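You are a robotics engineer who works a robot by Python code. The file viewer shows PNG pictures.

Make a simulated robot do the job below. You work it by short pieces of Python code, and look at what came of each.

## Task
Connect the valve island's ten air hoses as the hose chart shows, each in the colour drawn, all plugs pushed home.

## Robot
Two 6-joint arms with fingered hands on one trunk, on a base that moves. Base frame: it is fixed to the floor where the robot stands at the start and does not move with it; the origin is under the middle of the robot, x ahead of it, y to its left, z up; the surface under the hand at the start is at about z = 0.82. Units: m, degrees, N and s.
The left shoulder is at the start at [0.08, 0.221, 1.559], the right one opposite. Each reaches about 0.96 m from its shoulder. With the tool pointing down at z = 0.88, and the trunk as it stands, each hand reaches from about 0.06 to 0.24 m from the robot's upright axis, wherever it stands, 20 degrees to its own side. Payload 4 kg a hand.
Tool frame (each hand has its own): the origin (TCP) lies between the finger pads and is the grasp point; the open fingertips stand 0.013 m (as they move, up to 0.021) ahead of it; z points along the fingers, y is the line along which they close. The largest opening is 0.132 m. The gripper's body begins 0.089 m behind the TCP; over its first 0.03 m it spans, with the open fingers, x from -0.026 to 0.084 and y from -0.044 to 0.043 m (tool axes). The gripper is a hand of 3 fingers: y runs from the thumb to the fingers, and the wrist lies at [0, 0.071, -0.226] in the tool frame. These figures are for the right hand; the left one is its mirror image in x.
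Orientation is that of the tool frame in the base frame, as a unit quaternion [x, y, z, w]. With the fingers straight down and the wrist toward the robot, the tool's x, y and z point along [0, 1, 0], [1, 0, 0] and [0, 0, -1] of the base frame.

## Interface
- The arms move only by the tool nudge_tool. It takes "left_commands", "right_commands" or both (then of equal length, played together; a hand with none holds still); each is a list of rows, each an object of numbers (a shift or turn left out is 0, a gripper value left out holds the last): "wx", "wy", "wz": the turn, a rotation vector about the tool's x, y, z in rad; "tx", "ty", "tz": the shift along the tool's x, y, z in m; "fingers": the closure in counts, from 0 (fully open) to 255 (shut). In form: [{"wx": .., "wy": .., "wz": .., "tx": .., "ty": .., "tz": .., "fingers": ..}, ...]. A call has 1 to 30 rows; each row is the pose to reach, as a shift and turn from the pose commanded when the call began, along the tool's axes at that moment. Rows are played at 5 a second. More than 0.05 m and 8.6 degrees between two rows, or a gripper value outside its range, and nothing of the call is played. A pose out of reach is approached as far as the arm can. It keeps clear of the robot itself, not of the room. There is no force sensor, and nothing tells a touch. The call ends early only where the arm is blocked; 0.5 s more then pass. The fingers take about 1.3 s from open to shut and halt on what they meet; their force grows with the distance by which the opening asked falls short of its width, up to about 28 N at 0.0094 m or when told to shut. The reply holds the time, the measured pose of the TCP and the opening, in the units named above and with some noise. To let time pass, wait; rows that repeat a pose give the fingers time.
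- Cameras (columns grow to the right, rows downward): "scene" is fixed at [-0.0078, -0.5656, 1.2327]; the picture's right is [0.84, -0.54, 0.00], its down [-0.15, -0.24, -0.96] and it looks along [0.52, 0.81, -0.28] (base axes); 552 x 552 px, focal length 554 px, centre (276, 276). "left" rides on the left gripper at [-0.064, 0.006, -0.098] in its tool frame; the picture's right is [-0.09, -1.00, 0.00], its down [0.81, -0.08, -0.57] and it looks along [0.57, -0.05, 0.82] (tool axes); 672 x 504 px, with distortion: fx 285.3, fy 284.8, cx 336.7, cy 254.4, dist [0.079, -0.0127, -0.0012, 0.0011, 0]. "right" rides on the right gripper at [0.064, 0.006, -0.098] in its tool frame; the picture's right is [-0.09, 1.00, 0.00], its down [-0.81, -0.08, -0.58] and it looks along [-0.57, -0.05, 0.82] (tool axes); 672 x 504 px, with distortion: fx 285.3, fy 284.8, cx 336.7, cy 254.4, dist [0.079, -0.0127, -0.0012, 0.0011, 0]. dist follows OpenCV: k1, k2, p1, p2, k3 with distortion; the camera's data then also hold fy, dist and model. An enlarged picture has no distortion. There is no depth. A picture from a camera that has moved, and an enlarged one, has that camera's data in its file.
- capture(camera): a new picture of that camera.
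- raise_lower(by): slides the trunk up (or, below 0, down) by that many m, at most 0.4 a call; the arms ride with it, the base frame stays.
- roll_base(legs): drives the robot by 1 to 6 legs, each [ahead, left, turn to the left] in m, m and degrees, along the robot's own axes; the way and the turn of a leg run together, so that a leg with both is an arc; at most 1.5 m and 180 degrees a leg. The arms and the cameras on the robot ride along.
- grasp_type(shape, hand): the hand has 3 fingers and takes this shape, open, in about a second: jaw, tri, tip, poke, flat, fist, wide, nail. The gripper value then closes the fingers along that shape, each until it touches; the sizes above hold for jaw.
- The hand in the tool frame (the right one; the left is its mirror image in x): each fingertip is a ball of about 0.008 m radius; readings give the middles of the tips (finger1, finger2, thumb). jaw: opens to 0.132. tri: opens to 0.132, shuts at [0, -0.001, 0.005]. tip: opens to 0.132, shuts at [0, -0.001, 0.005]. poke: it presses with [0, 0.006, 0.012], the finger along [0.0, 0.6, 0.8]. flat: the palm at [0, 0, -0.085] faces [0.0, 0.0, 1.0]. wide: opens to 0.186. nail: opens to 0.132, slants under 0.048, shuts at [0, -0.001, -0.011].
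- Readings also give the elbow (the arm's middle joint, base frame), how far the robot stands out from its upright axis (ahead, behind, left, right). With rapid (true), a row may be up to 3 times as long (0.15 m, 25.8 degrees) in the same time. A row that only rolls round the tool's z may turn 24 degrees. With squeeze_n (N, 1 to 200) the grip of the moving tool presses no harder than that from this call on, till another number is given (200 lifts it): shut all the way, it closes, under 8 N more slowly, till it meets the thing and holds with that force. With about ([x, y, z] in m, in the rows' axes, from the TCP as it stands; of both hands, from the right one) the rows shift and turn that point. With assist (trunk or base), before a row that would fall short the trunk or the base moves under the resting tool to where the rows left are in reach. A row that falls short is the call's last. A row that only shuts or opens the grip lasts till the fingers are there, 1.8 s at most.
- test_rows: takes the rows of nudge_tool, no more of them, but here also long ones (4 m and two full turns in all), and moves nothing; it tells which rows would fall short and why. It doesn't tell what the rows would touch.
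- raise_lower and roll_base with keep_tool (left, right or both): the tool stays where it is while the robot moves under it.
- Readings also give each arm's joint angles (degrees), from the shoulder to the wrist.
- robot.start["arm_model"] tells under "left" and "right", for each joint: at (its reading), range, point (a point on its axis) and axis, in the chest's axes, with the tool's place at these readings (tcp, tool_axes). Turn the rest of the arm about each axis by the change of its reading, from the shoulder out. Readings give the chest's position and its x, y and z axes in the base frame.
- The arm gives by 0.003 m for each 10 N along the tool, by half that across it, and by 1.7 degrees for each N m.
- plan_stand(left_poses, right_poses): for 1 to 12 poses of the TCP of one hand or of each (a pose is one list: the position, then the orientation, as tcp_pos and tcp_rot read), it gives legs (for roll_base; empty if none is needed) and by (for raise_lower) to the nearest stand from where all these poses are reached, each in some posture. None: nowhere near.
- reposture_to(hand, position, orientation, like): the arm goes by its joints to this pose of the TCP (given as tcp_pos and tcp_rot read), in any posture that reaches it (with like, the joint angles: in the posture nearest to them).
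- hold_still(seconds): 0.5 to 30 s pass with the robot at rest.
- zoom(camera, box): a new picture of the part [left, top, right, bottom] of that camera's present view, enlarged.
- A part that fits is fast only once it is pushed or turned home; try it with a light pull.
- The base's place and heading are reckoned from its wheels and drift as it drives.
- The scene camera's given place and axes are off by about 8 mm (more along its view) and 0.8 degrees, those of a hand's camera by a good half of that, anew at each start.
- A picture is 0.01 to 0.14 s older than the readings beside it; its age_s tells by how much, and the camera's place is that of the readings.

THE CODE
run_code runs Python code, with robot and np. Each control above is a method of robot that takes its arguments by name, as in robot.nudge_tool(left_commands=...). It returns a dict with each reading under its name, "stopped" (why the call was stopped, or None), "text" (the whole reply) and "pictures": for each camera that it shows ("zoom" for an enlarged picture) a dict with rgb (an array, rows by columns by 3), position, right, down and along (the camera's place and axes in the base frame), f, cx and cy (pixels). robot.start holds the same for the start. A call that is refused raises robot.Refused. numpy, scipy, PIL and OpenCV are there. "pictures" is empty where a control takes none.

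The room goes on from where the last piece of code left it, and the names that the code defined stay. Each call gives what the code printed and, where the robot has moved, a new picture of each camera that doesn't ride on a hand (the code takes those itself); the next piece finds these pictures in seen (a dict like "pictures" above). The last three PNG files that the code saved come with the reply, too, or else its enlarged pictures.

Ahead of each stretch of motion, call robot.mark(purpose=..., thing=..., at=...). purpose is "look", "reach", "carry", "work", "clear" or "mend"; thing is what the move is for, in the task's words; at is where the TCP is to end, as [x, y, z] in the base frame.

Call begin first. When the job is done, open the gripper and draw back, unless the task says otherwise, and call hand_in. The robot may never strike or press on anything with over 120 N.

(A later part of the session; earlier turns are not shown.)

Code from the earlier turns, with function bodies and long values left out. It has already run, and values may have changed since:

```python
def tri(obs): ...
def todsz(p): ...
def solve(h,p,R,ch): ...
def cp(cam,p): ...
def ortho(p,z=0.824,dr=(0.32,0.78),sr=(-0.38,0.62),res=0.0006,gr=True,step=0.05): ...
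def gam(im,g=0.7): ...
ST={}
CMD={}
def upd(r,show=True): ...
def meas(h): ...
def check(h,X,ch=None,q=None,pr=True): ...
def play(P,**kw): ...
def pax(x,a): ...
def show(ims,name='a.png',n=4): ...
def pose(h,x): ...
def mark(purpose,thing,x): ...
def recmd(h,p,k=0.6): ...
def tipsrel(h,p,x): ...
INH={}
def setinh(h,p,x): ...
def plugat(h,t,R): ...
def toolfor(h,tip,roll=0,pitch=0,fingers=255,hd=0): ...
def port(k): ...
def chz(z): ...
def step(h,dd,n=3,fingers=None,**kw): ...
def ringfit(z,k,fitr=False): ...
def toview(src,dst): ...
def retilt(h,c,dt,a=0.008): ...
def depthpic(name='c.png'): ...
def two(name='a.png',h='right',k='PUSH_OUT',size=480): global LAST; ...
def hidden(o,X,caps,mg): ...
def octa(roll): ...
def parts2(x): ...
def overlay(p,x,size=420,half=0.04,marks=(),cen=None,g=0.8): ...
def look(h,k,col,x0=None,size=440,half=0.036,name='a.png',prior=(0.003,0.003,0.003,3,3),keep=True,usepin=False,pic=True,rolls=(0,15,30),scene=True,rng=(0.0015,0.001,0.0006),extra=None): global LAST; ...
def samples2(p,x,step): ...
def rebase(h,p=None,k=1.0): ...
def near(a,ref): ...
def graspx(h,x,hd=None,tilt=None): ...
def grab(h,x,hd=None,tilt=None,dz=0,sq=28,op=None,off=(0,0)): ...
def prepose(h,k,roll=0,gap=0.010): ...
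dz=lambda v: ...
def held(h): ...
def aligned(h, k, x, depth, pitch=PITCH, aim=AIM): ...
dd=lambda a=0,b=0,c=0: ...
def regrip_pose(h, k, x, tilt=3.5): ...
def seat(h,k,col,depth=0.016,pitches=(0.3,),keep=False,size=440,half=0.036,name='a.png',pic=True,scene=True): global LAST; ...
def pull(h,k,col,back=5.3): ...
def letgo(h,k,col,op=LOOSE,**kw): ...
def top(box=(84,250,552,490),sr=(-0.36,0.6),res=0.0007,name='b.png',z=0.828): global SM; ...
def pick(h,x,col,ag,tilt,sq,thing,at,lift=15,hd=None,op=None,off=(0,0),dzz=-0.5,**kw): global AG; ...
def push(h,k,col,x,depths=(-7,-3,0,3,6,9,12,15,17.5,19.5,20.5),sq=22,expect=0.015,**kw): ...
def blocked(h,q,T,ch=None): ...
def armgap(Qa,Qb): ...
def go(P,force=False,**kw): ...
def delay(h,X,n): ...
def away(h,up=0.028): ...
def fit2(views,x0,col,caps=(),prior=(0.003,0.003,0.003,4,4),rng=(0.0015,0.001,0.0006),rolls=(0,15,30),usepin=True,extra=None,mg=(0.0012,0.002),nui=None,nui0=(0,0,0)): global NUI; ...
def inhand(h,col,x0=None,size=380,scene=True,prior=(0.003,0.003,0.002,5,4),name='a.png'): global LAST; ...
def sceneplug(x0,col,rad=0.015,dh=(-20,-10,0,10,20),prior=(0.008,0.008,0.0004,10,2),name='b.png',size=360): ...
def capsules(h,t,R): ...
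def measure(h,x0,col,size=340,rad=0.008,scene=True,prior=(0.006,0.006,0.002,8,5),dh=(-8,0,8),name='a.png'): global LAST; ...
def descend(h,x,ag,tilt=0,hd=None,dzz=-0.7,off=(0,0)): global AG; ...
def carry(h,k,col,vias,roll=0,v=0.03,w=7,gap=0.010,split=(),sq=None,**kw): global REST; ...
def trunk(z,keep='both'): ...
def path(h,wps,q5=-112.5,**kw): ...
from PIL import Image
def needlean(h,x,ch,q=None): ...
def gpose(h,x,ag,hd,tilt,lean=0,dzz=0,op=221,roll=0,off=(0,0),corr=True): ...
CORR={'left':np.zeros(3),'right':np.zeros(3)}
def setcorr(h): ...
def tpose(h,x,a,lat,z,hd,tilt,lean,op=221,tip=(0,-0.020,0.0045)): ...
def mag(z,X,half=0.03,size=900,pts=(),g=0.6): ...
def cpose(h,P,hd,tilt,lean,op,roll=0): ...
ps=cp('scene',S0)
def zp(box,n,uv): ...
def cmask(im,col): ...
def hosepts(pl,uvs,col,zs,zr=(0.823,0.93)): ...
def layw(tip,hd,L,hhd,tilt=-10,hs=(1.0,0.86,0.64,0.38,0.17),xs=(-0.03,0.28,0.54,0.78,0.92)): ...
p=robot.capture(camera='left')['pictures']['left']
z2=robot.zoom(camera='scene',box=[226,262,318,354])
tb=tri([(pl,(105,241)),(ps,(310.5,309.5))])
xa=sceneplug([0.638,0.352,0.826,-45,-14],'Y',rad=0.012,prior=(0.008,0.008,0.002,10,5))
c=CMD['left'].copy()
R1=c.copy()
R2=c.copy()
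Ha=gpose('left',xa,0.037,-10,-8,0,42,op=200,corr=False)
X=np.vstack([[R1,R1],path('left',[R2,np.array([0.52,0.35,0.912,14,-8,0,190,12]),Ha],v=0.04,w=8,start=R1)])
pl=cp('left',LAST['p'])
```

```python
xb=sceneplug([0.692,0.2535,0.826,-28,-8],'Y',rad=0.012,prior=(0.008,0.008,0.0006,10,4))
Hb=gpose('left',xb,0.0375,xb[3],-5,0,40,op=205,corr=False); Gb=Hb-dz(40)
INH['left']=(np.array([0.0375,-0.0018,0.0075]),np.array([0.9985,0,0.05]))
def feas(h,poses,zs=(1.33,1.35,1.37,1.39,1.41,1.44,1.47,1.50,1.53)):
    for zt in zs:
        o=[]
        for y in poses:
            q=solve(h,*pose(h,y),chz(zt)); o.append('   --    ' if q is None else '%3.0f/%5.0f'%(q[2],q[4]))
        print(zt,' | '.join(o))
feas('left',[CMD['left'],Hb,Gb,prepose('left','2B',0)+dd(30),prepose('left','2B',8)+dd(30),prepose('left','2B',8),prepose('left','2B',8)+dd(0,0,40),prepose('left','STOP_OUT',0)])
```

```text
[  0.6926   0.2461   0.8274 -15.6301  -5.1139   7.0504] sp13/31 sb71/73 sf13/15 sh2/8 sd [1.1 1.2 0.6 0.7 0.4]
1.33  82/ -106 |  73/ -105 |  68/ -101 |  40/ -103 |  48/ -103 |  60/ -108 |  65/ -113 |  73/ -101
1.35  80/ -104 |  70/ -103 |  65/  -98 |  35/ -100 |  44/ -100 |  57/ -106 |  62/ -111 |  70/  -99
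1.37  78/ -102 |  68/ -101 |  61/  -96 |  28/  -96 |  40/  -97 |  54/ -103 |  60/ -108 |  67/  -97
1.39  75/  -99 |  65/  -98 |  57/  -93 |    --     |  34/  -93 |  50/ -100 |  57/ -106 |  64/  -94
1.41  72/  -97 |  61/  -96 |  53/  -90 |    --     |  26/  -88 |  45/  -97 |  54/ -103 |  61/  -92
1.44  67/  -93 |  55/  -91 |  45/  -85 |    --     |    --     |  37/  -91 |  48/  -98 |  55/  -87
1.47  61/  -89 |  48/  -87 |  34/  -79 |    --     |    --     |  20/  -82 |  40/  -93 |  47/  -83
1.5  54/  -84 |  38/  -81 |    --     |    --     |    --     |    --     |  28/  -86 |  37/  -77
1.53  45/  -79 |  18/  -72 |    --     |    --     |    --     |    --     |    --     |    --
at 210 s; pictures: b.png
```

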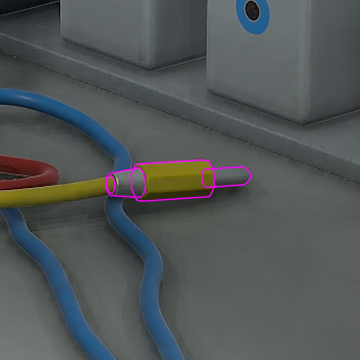

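```python
mark('reach','yellow hose plug',Gb); trunk(1.37,keep='left')
Hb=gpose('left',xb,0.0375,-18,-4,0,38,op=205,corr=False)
go({'left':path('left',[Hb],v=0.04)})
x=measure('left',xb,'Y',size=600,rad=0.008,prior=(0.006,0.006,0.002,8,5)); setcorr('left')
pl=cp('left',LAST['p'])
Image.fromarray(ortho(pl,z=0.828,dr=(0.60,0.72),sr=(0.18,0.34),res=0.00022,step=0.01)).save('b.png')
```

```text
trunk 1.3707 [array([-0.5,  0.7,  2.8]), array([0.8, 1.3, 3. ])]
left 5 rows; unreachable [] margin 14@0 clear 0.073@4 q end [ -14.   32.   69.  -41.  -99. -103.] max dq 4.0
lp29/29 lb75/78 lf7/18 lh9/9 sp6/30 sb68/72 sf5/17 sh7/8 sd [0.6 0.6 0.3 0.2 0.3] shift [-0.1 -0.4  0. ] 
 plug [  0.6962   0.2506   0.8255 -13.7605  -5.158    7.9677] centre z 0.8281
corr [ 0.6 -0.7 -0.7] meas-vis [ 0.4 -0.2  0.8]
at 214 s; pictures: scene, a.png, b.png
```

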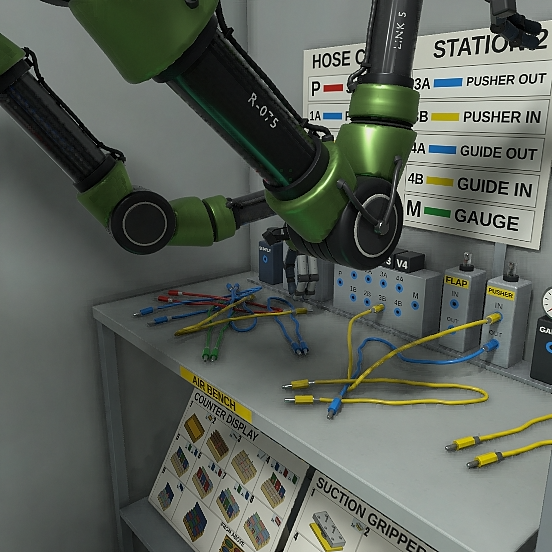

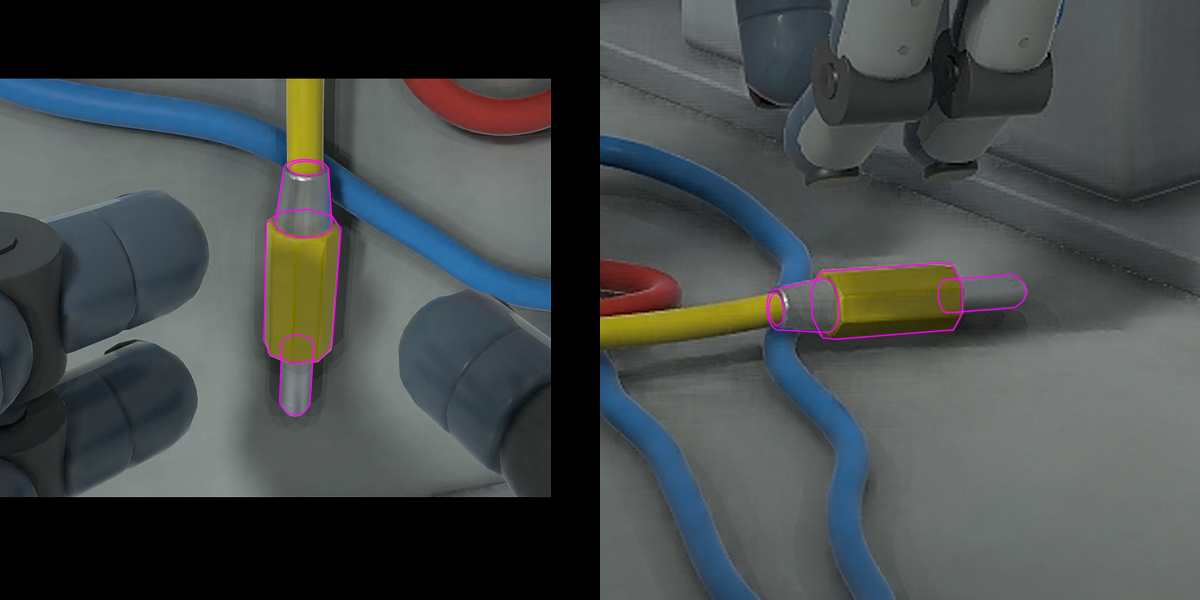

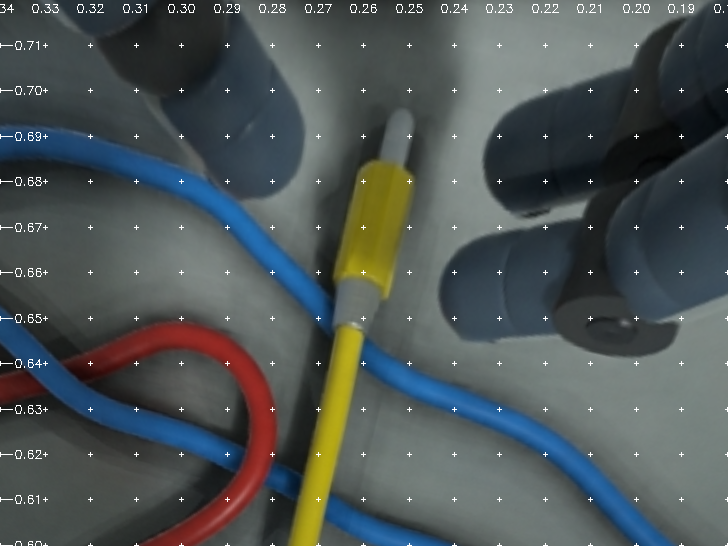

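```python
def pick2(h,x,col,ag,tilt,zc,sq,thing,at,op=222,lift=12,lean=0,roll=0,off=(0,0),hd=None,**kw):
    hd=near(x[3],CMD[h][3]) if hd is None else hd
    G=gpose(h,x,ag,hd,tilt,lean,(zc-pax(x,ag)[2])*1000,op=op,roll=roll,off=off)
    up=G+dz(15); up[7]=max(lean,0.4*CMD[h][7]); X=path(h,[up,G],v=0.016,auto=False); X[1:,6]=op; G2=G.copy(); G2[6]=255
    go({h:np.vstack([X,G2])},squeeze_n=sq); print('pressed mm',((todsz(meas(h)[0])-G[:3])*1000).round(1),ST[h+'_fingertips'])
    mark('carry',thing,at); c=CMD[h].copy()
    play({h:np.array([c+dz(1.5),c+dz(5),c+dz(lift)])}); print(ST[h+'_fingertips'],ST[h+'_gripper_width']); assert held(h)
    x0=np.array(x[:5]); x0[2]+=lift/1000-0.001
    return inhand(h,col,x0,**kw)
xb=x.copy()
x=pick2('left',xb,'Y',0.029,-4,0.8310,11,'yellow hose plug to 2B',port('2B')-[0.03,0,0],op=224,off=(0,-0.8),size=500)
```

```text
left 6 rows; unreachable [] margin 17@0 clear 0.055@2 q end [-13.  35.  57. -40. -94. -94.] max dq 5.0
pressed mm [-0.4  1.6  1.8] [[-0.0119, 0.0119, 0.0048], [0.0122, 0.0108, 0.0052], [-0.0004, -0.0122, 0.0034]]
[[-0.0125, 0.0065, 0.0028], [0.0114, 0.0049, 0.0046], [-0.0002, -0.0048, 0.0017]] 0.0027
Traceback (most recent call last):
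  File "code141", line 11, in <module>
    x=pick2('left',xb,'Y',0.029,-4,0.8310,11,'yellow hose plug to 2B',port('2B')-[0.03,0,0],op=224,off=(0,-0.8),size=500)
  File "code141", line 7, in pick2
    play({h:np.array([c+dz(1.5),c+dz(5),c+dz(lift)])}); print(ST[h+'_fingertips'],ST[h+'_gripper_width']); assert held(h)
                                                                                                                  ~~~~^^^
AssertionError
at 217 s; pictures: scene
```

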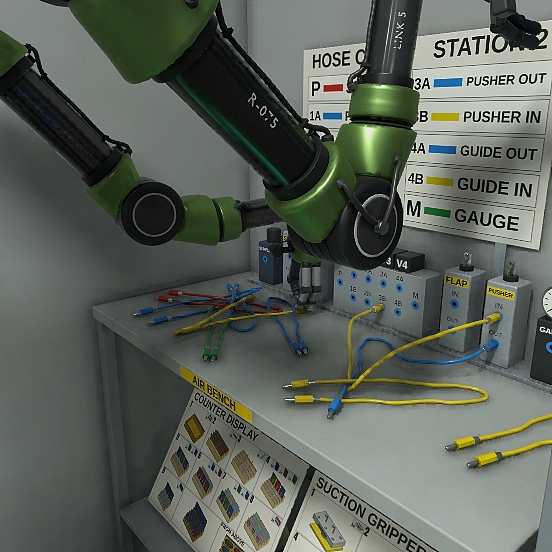

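```python
x=measure('left',xb,'Y',size=600,rad=0.008,prior=(0.006,0.006,0.002,8,5)); setcorr('left')
pl=cp('left',LAST['p'])
Image.fromarray(ortho(pl,z=0.828,dr=(0.60,0.72),sr=(0.18,0.34),res=0.00022,step=0.01)).save('b.png')
print(CMD['left'].round(4))
```

```text
lb13/13 lf2/6 lh7/9 sp14/24 sb35/37 sf2/11 sh8/8 sd [0.6 0.7 0.4 0.5 0.4] shift [0.2 0.2 0.1] 
 plug [  0.6956   0.2506   0.8259 -14.6144  -5.2849  18.6205] centre z 0.8286
corr [ 1.1 -0.7  0.3] meas-vis [-0.8  0.9 -0.3]
[  0.6691   0.256    0.8473 -13.7605  -4.       0.     255.       0.    ]
at 217 s; pictures: a.png, b.png
```

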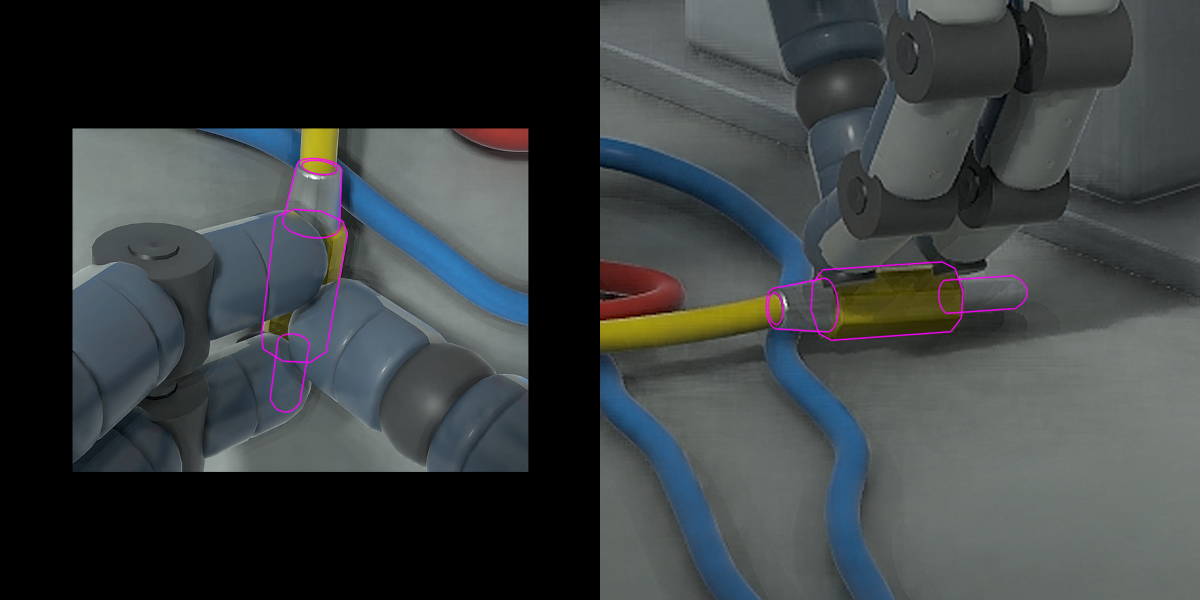

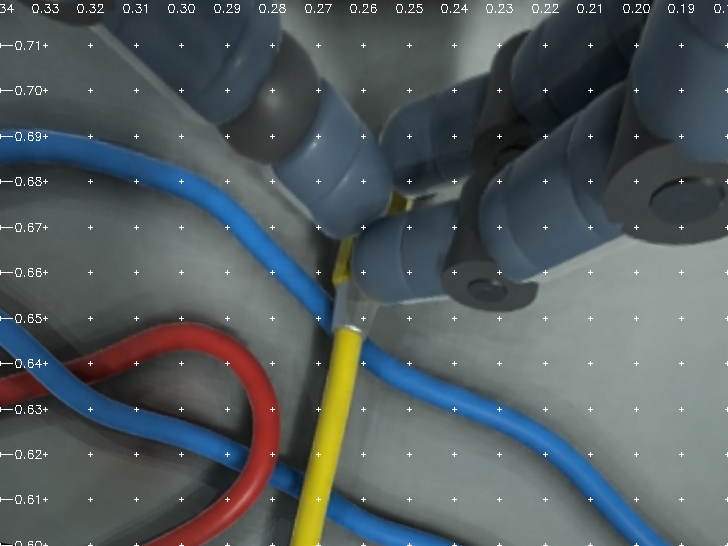

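```python
xb=x.copy(); CORR['left']=np.array([0.0005,-0.0012,0.0])
G=gpose('left',xb,0.028,-14,-3,0,(0.8335-pax(xb,0.028)[2])*1000,op=224); U=CMD['left'].copy(); U[6]=222
E=G+dd(4,-52,0); E[3]=-10; E[6]=236; M=G+dd(0.5,-8,0); M[6]=236
mark('mend','yellow hose plug',E)
X=np.vstack([U,0.5*(U+G),G,path('left',[M,E],v=0.016,auto=False,start=G)]); O1=E.copy(); O1[6]=212; O2=O1+dz(12); O3=O1+dz(28); O3[6]=190
go({'left':np.vstack([X,O1,O2,O3])},squeeze_n=3)
upd(robot.grasp_type(shape='nail',hand='left')); CMD['left'][6]=0
x0=xb[:5].copy(); x0[0]+=0.004; x0[1]-=0.05; x0[2]=0.8275; x0[3]=-12; x0[4]=-1
x=measure('left',x0,'Y',size=600,rad=0.008,prior=(0.006,0.006,0.002,8,5)); setcorr('left')
pl=cp('left',LAST['p'])
Image.fromarray(ortho(pl,z=0.828,dr=(0.60,0.72),sr=(0.12,0.30),res=0.00025,step=0.01)).save('b.png')
```

```text
left 11 rows; unreachable [] margin 14@10 clear 0.050@10 q end [ -18.   39.   56.  -40. -101.  -89.] max dq 3.0
lb34/83 sp2/38 sb16/76 sd [0.8 1.  0.7 1.3 1. ] shift [-0.3  0.  -0.4] 
 plug [  0.6914   0.2002   0.8249 -31.571   -4.4192  34.3218] centre z 0.8272
corr [ 0.1 -1.  -1.2] meas-vis [-0.6  0.4 -0. ]
at 222 s; pictures: scene, a.png, b.png
```

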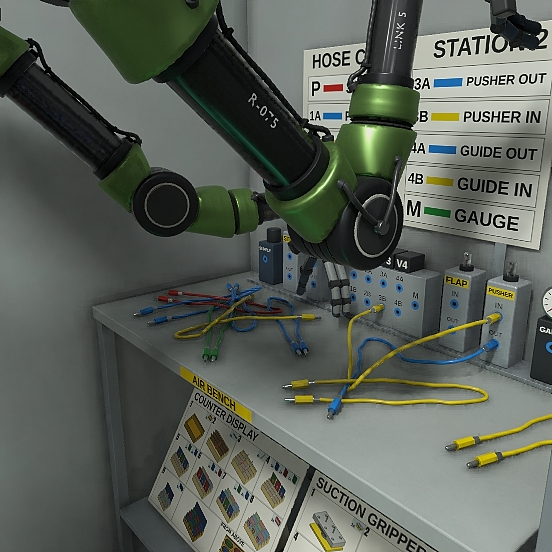

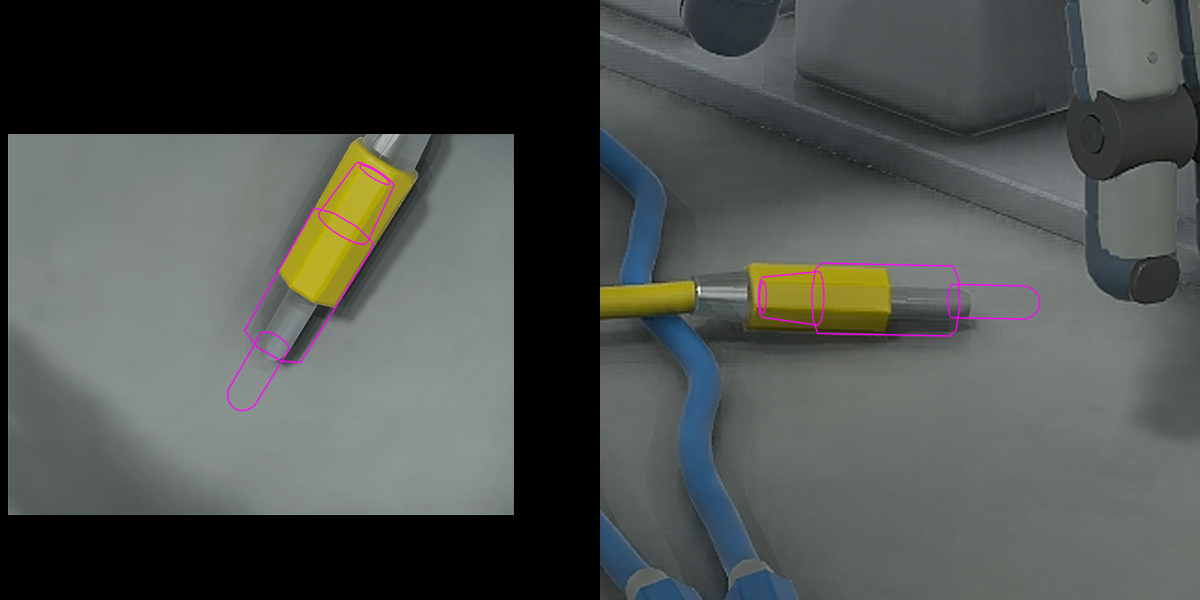

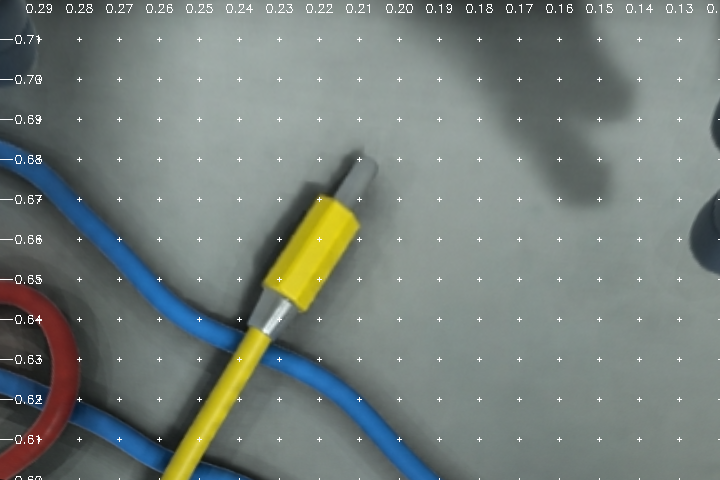

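```python
x=measure('left',[0.681,0.207,0.8255,-31,-5],'Y',size=400,rad=0.004,prior=(0.004,0.004,0.002,5,5),dh=(-4,0,4),name='b.png'); setcorr('left'); xb=x.copy()
def tipc(h): return np.array([0,-0.0012,-0.012]) if ST[h+'_shape']=='nail' else np.array([0,-0.0008,0.005])
def gpose(h,x,ag,hd,tilt,lean=0,dzz=0,op=221,roll=0,off=(0,0),corr=True):
    y=np.array([0,0,0,hd,tilt,roll,op,lean],float); R=pose(h,y)[1]
    y[:3]=pax(x,ag)+[off[0]/1000,off[1]/1000,dzz/1000]-todsz(R@tipc(h))
    if corr: y[:3]+=CORR[h]
    return y
print(ST['left_shape'])
G=gpose('left',xb,0.029,xb[3],-2.5,0,0,op=208); G[2]=0.8168+CORR['left'][2]*0.5
X=path('left',[G+dz(26),G+dz(12)],v=0.02,w=6,auto=False); X[:,6]=np.minimum(208,55*(1+np.arange(len(X)))); print(X.round(4))
mark('reach','yellow hose plug',G); go({'left':X},squeeze_n=8); print(ST['left_fingertips'],ST['left_gripper_width'])
x=inhand('left','Y',xb,size=500)
```

```text
lp30/36 lb86/87 lf0/14 lh9/9 sp8/38 sb65/76 sf0/13 sh7/8 sd [0.5 0.6 0.3 0.3 0.3] shift [-0.3 -0.8 -1.9] 
 plug [  0.6797   0.2064   0.8258 -31.5997  -5.1126  42.5923] centre z 0.8284
corr [ 0.1 -0.2  0.3] meas-vis [-0.6  1.2  1.5]
nail
[[  0.6714   0.2061   0.8664 -12.2622  -2.9476   0.      55.       0.    ]
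 [  0.6669   0.2098   0.8653 -17.2893  -2.8313   0.     110.       0.    ]
 [  0.6624   0.2136   0.8628 -22.3164  -2.7149   0.     165.       0.    ]
 [  0.6579   0.2173   0.8577 -27.3435  -2.5985   0.     208.       0.    ]
 [  0.6542   0.2205   0.8449 -31.537   -2.5015   0.     208.       0.    ]
 [  0.6541   0.2205   0.834  -31.5997  -2.5      0.     208.       0.    ]
 [  0.6541   0.2205   0.829  -31.5997  -2.5      0.     208.       0.    ]]
left 7 rows; unreachable [] margin 15@0 clear 0.055@0 q end [ -17.   28.   67.  -39.  -87. -106.] max dq 5.0
[[-0.0123, 0.021, -0.0113], [0.0124, 0.0224, -0.0111], [0.0005, -0.0227, -0.0131]] 0.0282
lp23/24 lb76/77 lf19/19 lh7/10 sb7/7 sh7/7 sd [0.5 0.5 0.3 0.2 0.5] shift [ 0.2  0.1 -0.1]
in hand: tip [30.8 -1.9  2.1] dir [ 1.    -0.005  0.023]
tips [[43.6, -22.7, 12.5], [18.9, -24.2, 12.8], [30.6, 20.9, 14.5]] roll -3.0
at 224 s; pictures: scene, b.png, a.png
```

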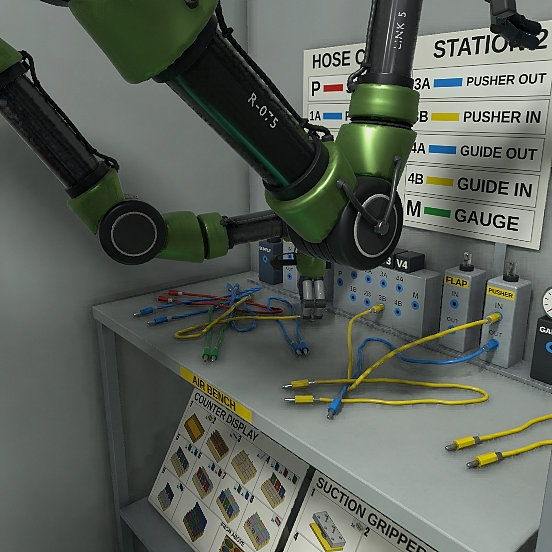

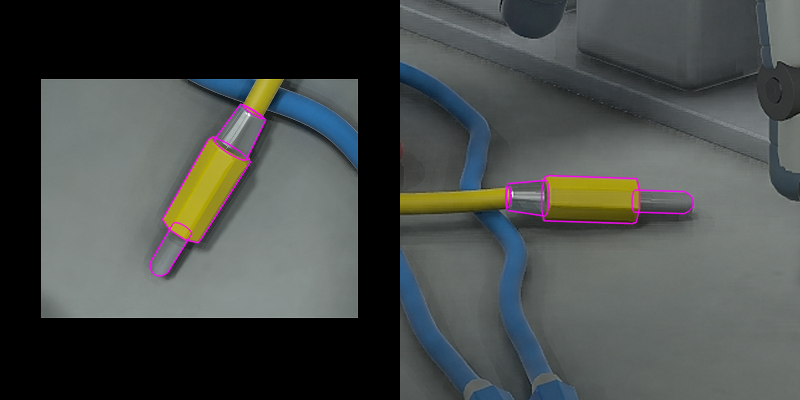

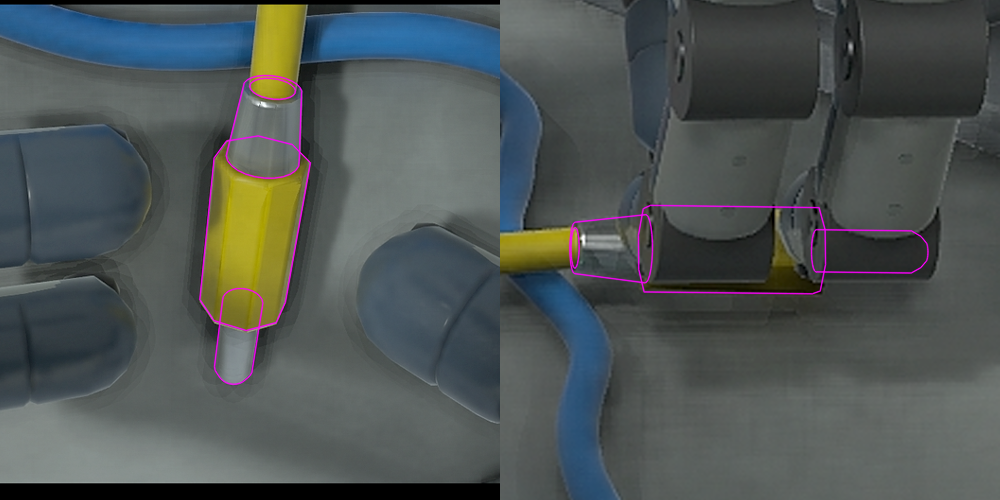

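```python
u=np.array([np.cos(np.radians(xb[3])),np.sin(np.radians(xb[3]))]); G[:2]+=u*0.0018; G2=G.copy(); G2[6]=255; G[6]=214
go({'left':np.array([G+dz(5),G,G2])},squeeze_n=8); print('pressed',((todsz(meas('left')[0])-G[:3])*1000).round(1),ST['left_fingertips'],ST['left_gripper_width'])
mark('carry','yellow hose plug to 2B',port('2B')-[0.03,0,0]); c=CMD['left'].copy()
play({'left':np.array([c+dz(2),c+dz(7),c+dz(14)])}); print(ST['left_fingertips'],ST['left_gripper_width']); assert held('left')
x0=xb[:5].copy(); x0[2]+=0.013
x=inhand('left','Y',x0,size=500)
```

```text
left 3 rows; unreachable [] margin 29@0 clear 0.082@1 q end [ -17.   29.   64.  -39.  -85. -105.] max dq 1.0
pressed [-0.3  2.3 -0.2] [[-0.0112, 0.0114, -0.0108], [0.0121, 0.0122, -0.0115], [-0.0001, -0.0133, -0.0125]] 0.0112
[[-0.0112, 0.0114, -0.0108], [0.0121, 0.0122, -0.0115], [-0.0001, -0.0133, -0.0125]] 0.0112
lp23/23 lb34/35 lf16/16 lh6/9 sb2/2 sh8/8 sd [0.5 0.5 0.5 0.3 0.5] shift [-0.6  0.3  0.2]
in hand: tip [ 28.8  -1.4 -10.4] dir [ 1.    -0.     0.008]
tips [[40.1, -12.7, 0.1], [16.8, -13.5, 1.0], [29.0, 12.0, 1.9]] roll 43.0
at 227 s; pictures: scene, a.png
```

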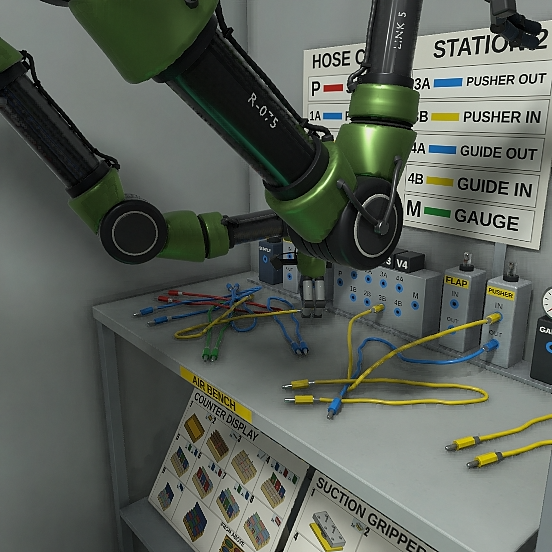

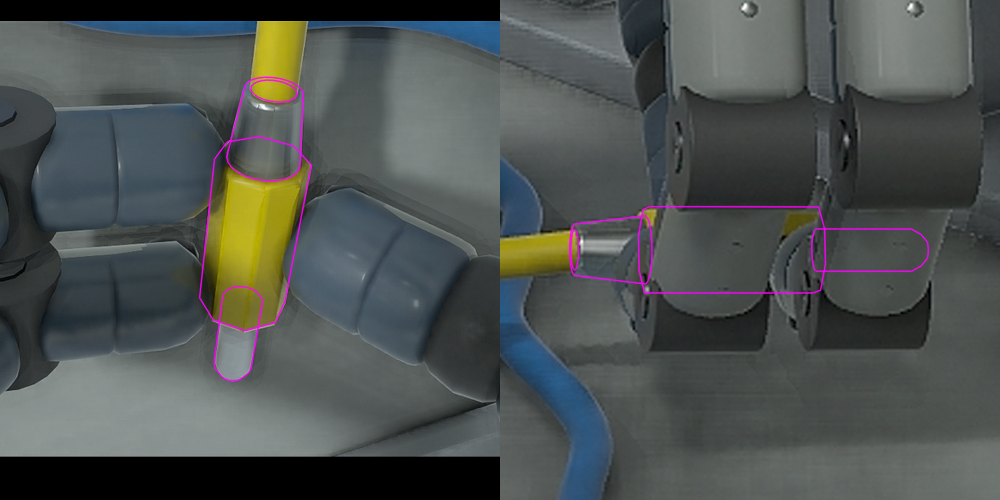

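```python
z2=robot.zoom(camera='scene',box=[285,215,377,307]); Image.fromarray(gam(z2['pictures']['zoom']['rgb'],0.7)).resize((828,828),Image.BICUBIC).save('a.png')
z2=robot.zoom(camera='scene',box=[360,215,452,307]); Image.fromarray(gam(z2['pictures']['zoom']['rgb'],0.7)).resize((828,828),Image.BICUBIC).save('b.png')
p=robot.capture(camera='left')['pictures']['left']; Image.fromarray(gam(p['rgb'],0.75)).save('c.png')
```

```text
at 227 s; pictures: a.png, b.png, c.png
```

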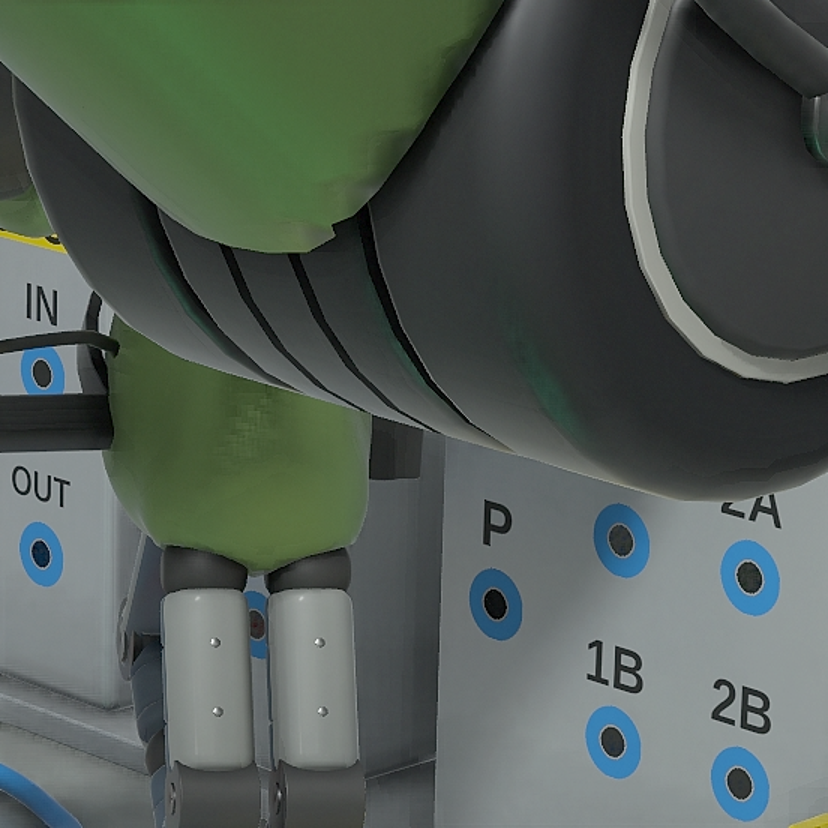

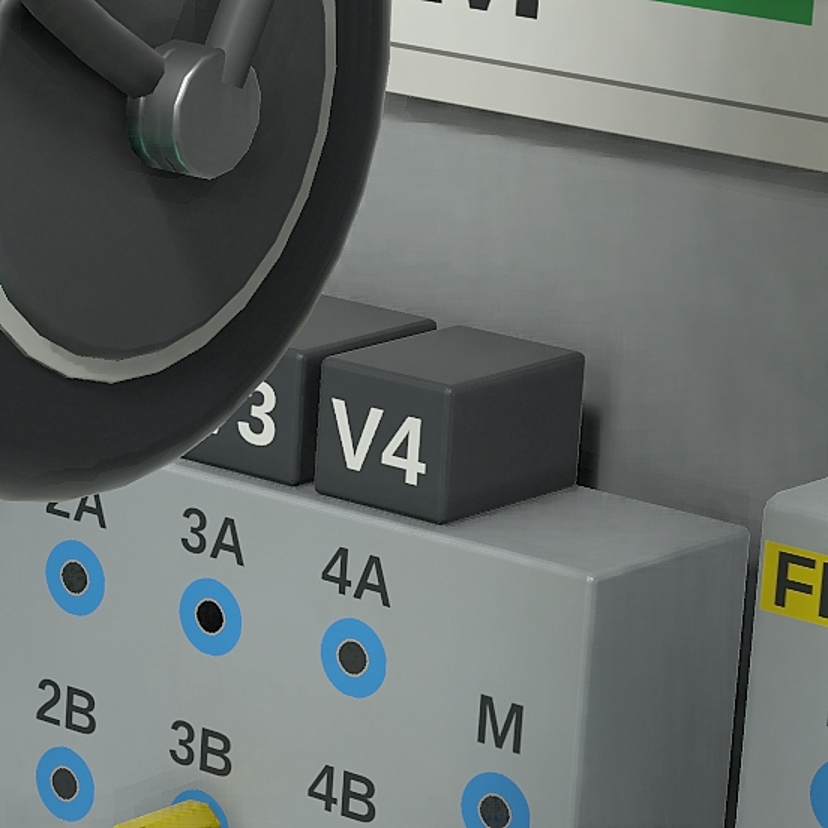

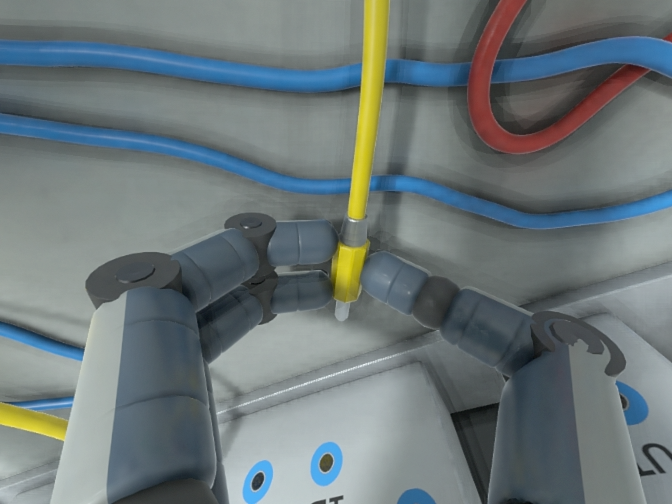

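```python
PITCH=1.8
pre=prepose('left','2B',25); print(pre.round(3))
V=np.array([0.668,0.185,0.852,-20,0,-14,255,0])
x=carry('left','2B','Y',[V],roll=25,v=0.025,w=7,size=560)
```

```text
[  0.695   0.127   0.857   0.184   2.228 -25.    255.      0.   ]
left 8 rows; unreachable [] margin 19@5 clear 0.037@7 q end [-15.  40.  54. -15. -95. -76.] max dq 7.0
[[-0.0115, 0.0119, -0.0119], [0.0119, 0.0126, -0.0121], [-0.0001, -0.0133, -0.0125]]
ring 89 [-0.9 -1.9 -0.6] lp23/24 lb26/40 lf15/18 lh2/10 sb11/15 sf4/10 sh9/9 sd [0.1 0.1 0.2 0.3 0.3] 
 tip-port [-11.3  -3.9   2.3] hd,pitch,roll [-1.5  3.1 27.6] | vs model [-1.2 -0.5  1.2 -1.5  1.6] | tool-cmd [-0.2 -3.4  1.6] [-0.07 -0.22  0.03] lean -3.4
at 230 s; pictures: scene, a.png
```

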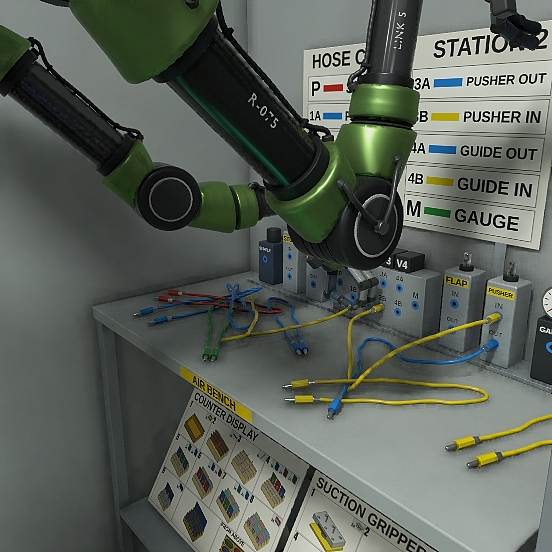

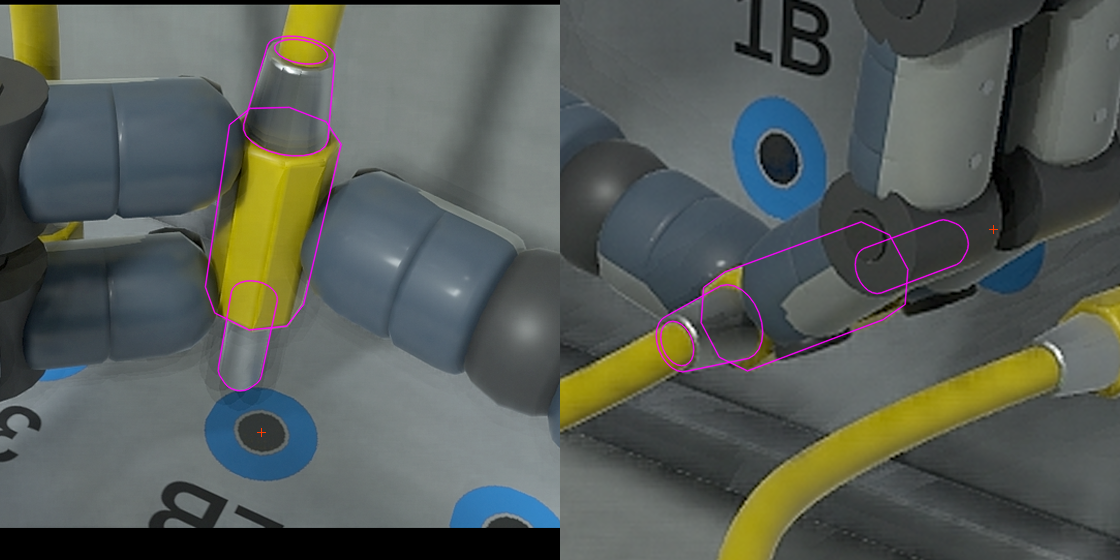

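```python
y=aligned('left','2B',x,-0.003,pitch=2.2,aim=np.array([0,0,-0.0002])); c=CMD['left'].copy(); m=y+dd(-4)
mark('work','yellow hose plug into 2B',y+dd(12)); play({'left':np.array([m,y])})
x=look('left','2B','Y',usepin=True,prior=(0.002,0.002,0.002,2,2),rolls=(22,7,37),size=560)
```

```text
ring 79 [-0.6 -3.1  0.3] lp7/17 sd [1.6 0.6 1.4 1.8 1.9] 
 tip-port [-4.4  0.5 -0.7] hd,pitch,roll [-0.1  2.1  7. ] | vs model [-0.7 -0.1 -0.8 -0.  -0.2] | tool-cmd [-0.9 -2.8  1.9] [-0.15 -0.11  0.  ] lean -3.4
at 231 s; pictures: scene, a.png
```

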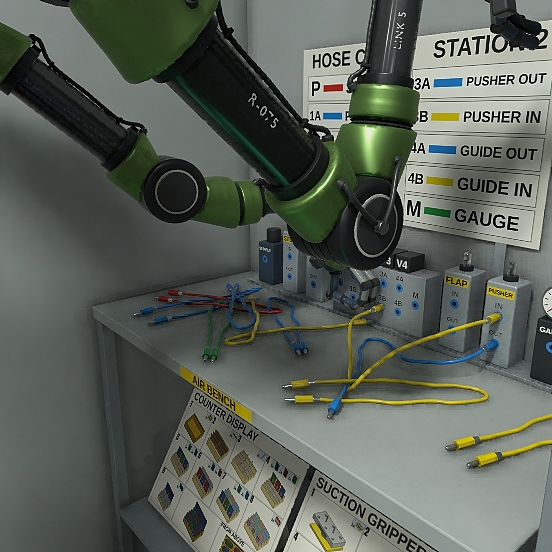

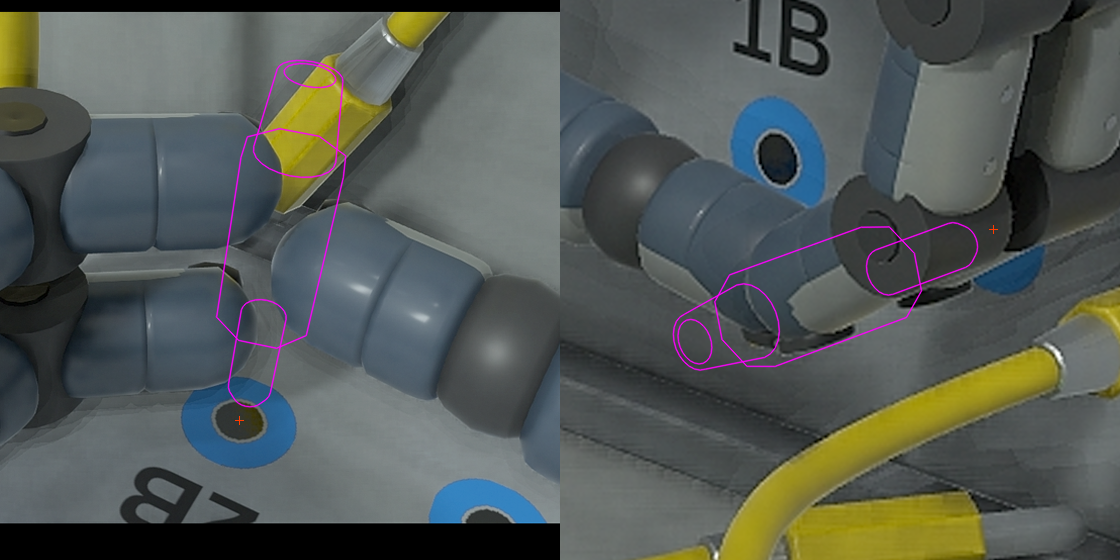

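```python
print(ST['left_fingertips'])
pl=cp('left',LAST['p'])
Image.fromarray(ortho(pl,z=0.828,dr=(0.58,0.72),sr=(0.04,0.26),res=0.00025,step=0.01)).save('a.png')
top(sr=(-0.2,0.6))
```

```text
[[-0.0123, 0.0092, -0.0129], [0.0118, 0.0098, -0.0126], [-0.0002, -0.0096, -0.0149]]
at 231 s; pictures: a.png, b.png
```

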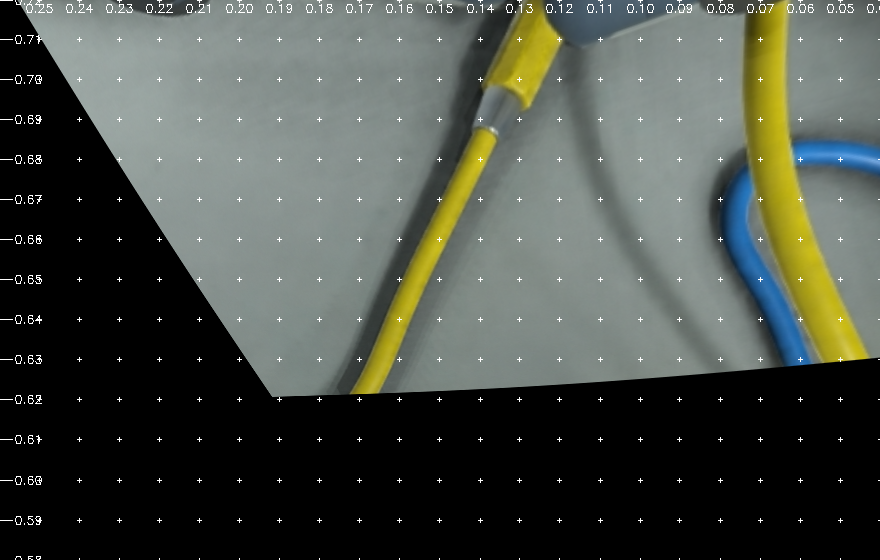

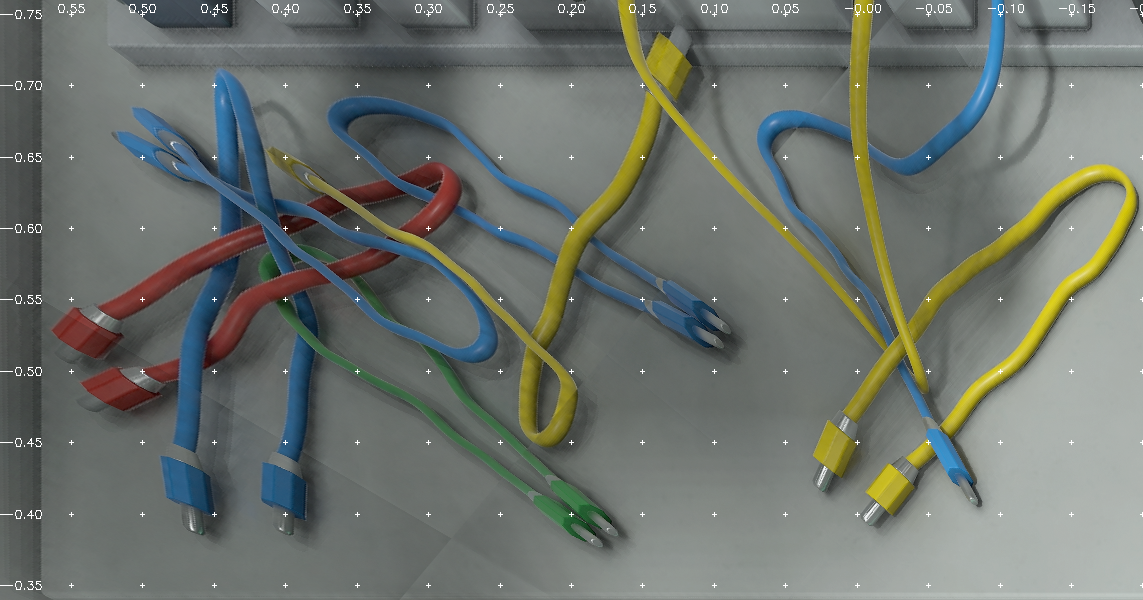

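```python
rebase('left',LAST['p'])
Gh=np.array([0.648,0.157,0.8160,-32,0,0,218,0]); V=np.array([0.672,0.158,0.856,-14,1,-14,225,0])
X=path('left',[V,Gh+dz(16),Gh],v=0.02,w=7,auto=False); G2=Gh.copy(); G2[6]=255
mark('mend','yellow hose',Gh); go({'left':np.vstack([X,G2])},squeeze_n=6); print('pressed',((todsz(meas('left')[0])-Gh[:3])*1000).round(1),ST['left_fingertips'],ST['left_gripper_width'])
p=robot.capture(camera='left')['pictures']['left']; im0=gam(p['rgb'],0.75)
E=np.array([0.613,0.205,0.828,-20,0,0,255,0]); mark('mend','yellow hose',E)
go({'left':path('left',[G2+dd(-3,2,8),G2+dd(-20,20,14),E],v=0.016,auto=False)}); print(ST['left_fingertips'],ST['left_gripper_width'])
p=robot.capture(camera='left')['pictures']['left']; show([im0,gam(p['rgb'],0.75)],'a.png')
```

```text
left 10 rows; unreachable [] margin 19@2 clear 0.030@0 q end [-23.  30.  63. -39. -86. -98.] max dq 6.0
pressed [-0.7  0.   2.1] [[-0.0124, 0.0072, -0.0093], [0.0121, 0.0082, -0.0098], [-0.0002, -0.0122, -0.0117]] 0.0016
left 6 rows; unreachable [] margin 19@5 clear 0.087@0 q end [-20.  23.  75. -40. -96. -96.] max dq 5.0
[[-0.0124, 0.0077, -0.01], [0.0121, 0.0082, -0.0098], [-0.0003, -0.0113, -0.0119]] 0.0006
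at 236 s; pictures: scene, a.png
```

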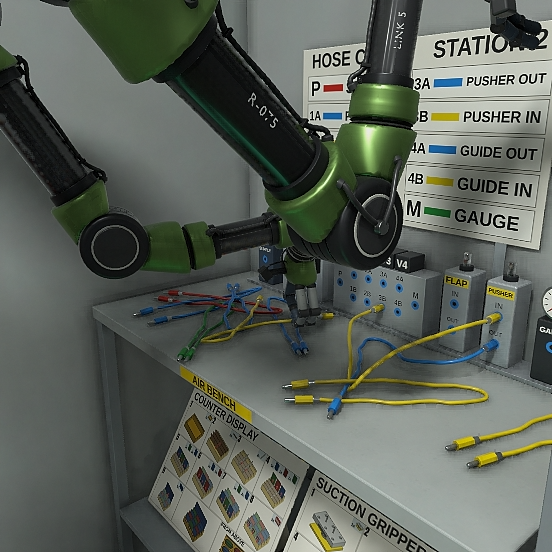

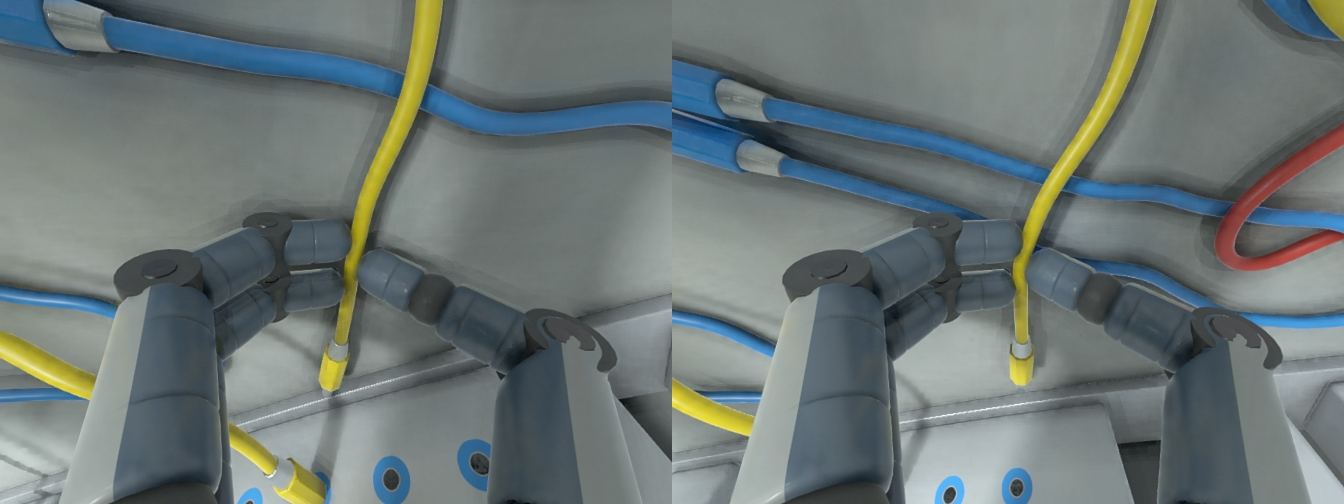

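```python
x=measure('left',[0.695,0.178,0.8265,-20,-5],'Y',size=500,rad=0.012,prior=(0.006,0.006,0.003,8,6),dh=(-10,0,10)); setcorr('left')
top(sr=(-0.2,0.6))
```

```text
lp8/13 lb73/73 lf31/31 lh13/13 sp8/30 sb69/71 sf5/16 sd [0.6 0.6 0.3 0.2 0.2] shift [ 0.4  0.1 -0.6] 
 plug [  0.7062   0.1833   0.8305 -13.7478  -6.7289  22.2291] centre z 0.8339
corr [-0.7  1.7  0.8] meas-vis [ 0.3  0.  -0.1]
at 236 s; pictures: a.png, b.png
```

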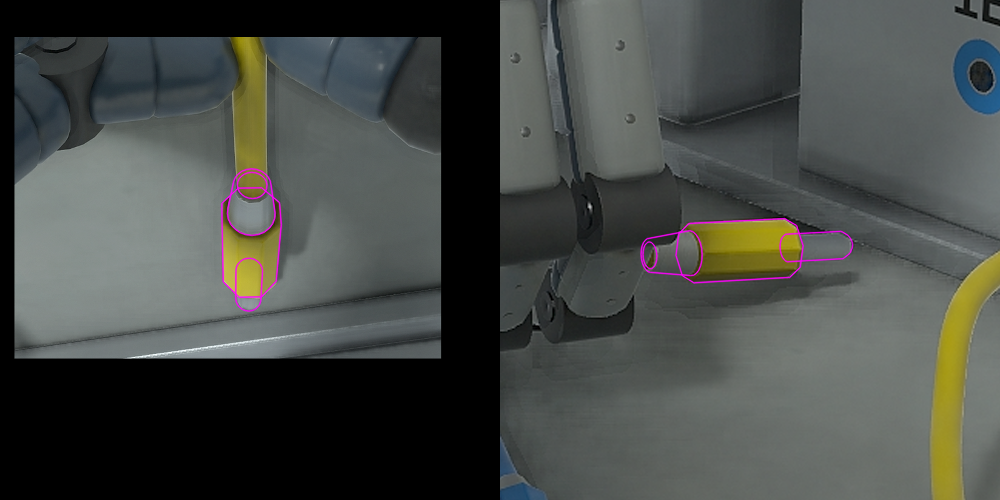

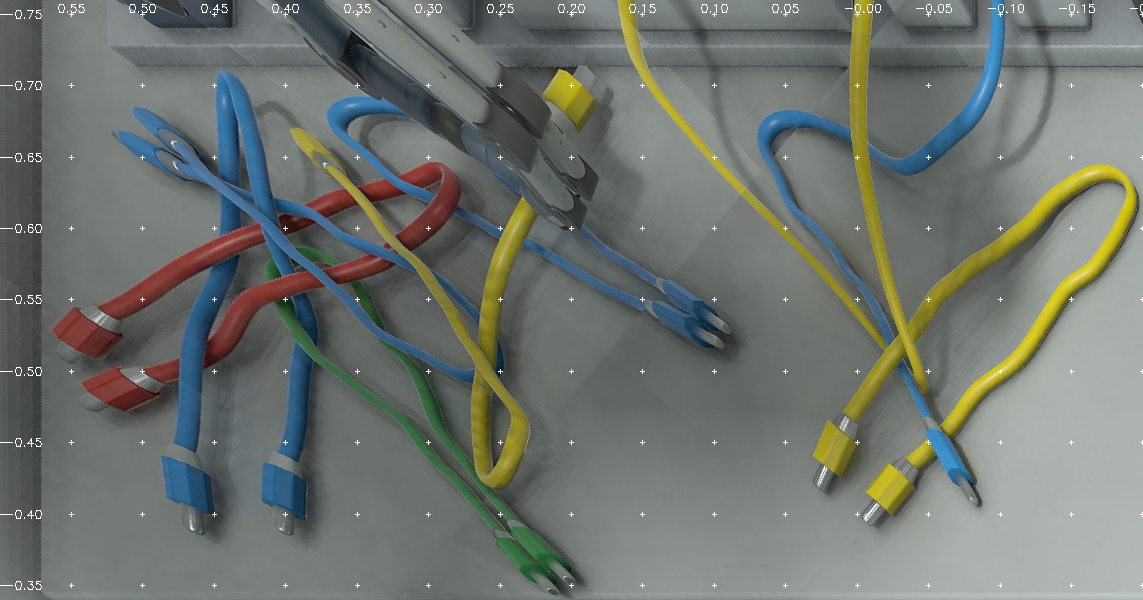

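```python
xb=x.copy(); xb[2]=0.8265; xb[4]=-2
c=CMD['left'].copy(); R1=c+dd(-4,1,-2); R2=R1.copy(); R2[6]=205
G=gpose('left',xb,0.0375+0.004,-14,1,0,0,op=205); G[2]=0.830
mark('reach','yellow hose plug',G-dz(13))
go({'left':np.vstack([R1,R2,path('left',[G],v=0.025,auto=False,start=R2)])})
x0=xb[:5].copy(); x0[0]-=0.004
x=measure('left',x0,'Y',size=500,rad=0.008,prior=(0.004,0.004,0.002,6,4)); setcorr('left'); print(tipsrel('left',LAST['zr'] if False else cp('left',LAST['p']),x).round(1) if False else '')
```

```text
left 6 rows; unreachable [] margin 19@0 clear 0.079@5 q end [-19.  34.  59. -40. -94. -87.] max dq 7.0
lp6/21 lb8/50 lf16/19 lh1/10 sb9/9 sd [1.  0.7 0.5 0.4 1.2] shift [-0.4  0.   0.3] 
 plug [  0.7074   0.1728   0.825  -16.1575  -3.2509  18.6651] centre z 0.8266
corr [-0.8  0.4  0.7] meas-vis [-0.7  0.3  0.2]
at 239 s; pictures: scene, a.png
```

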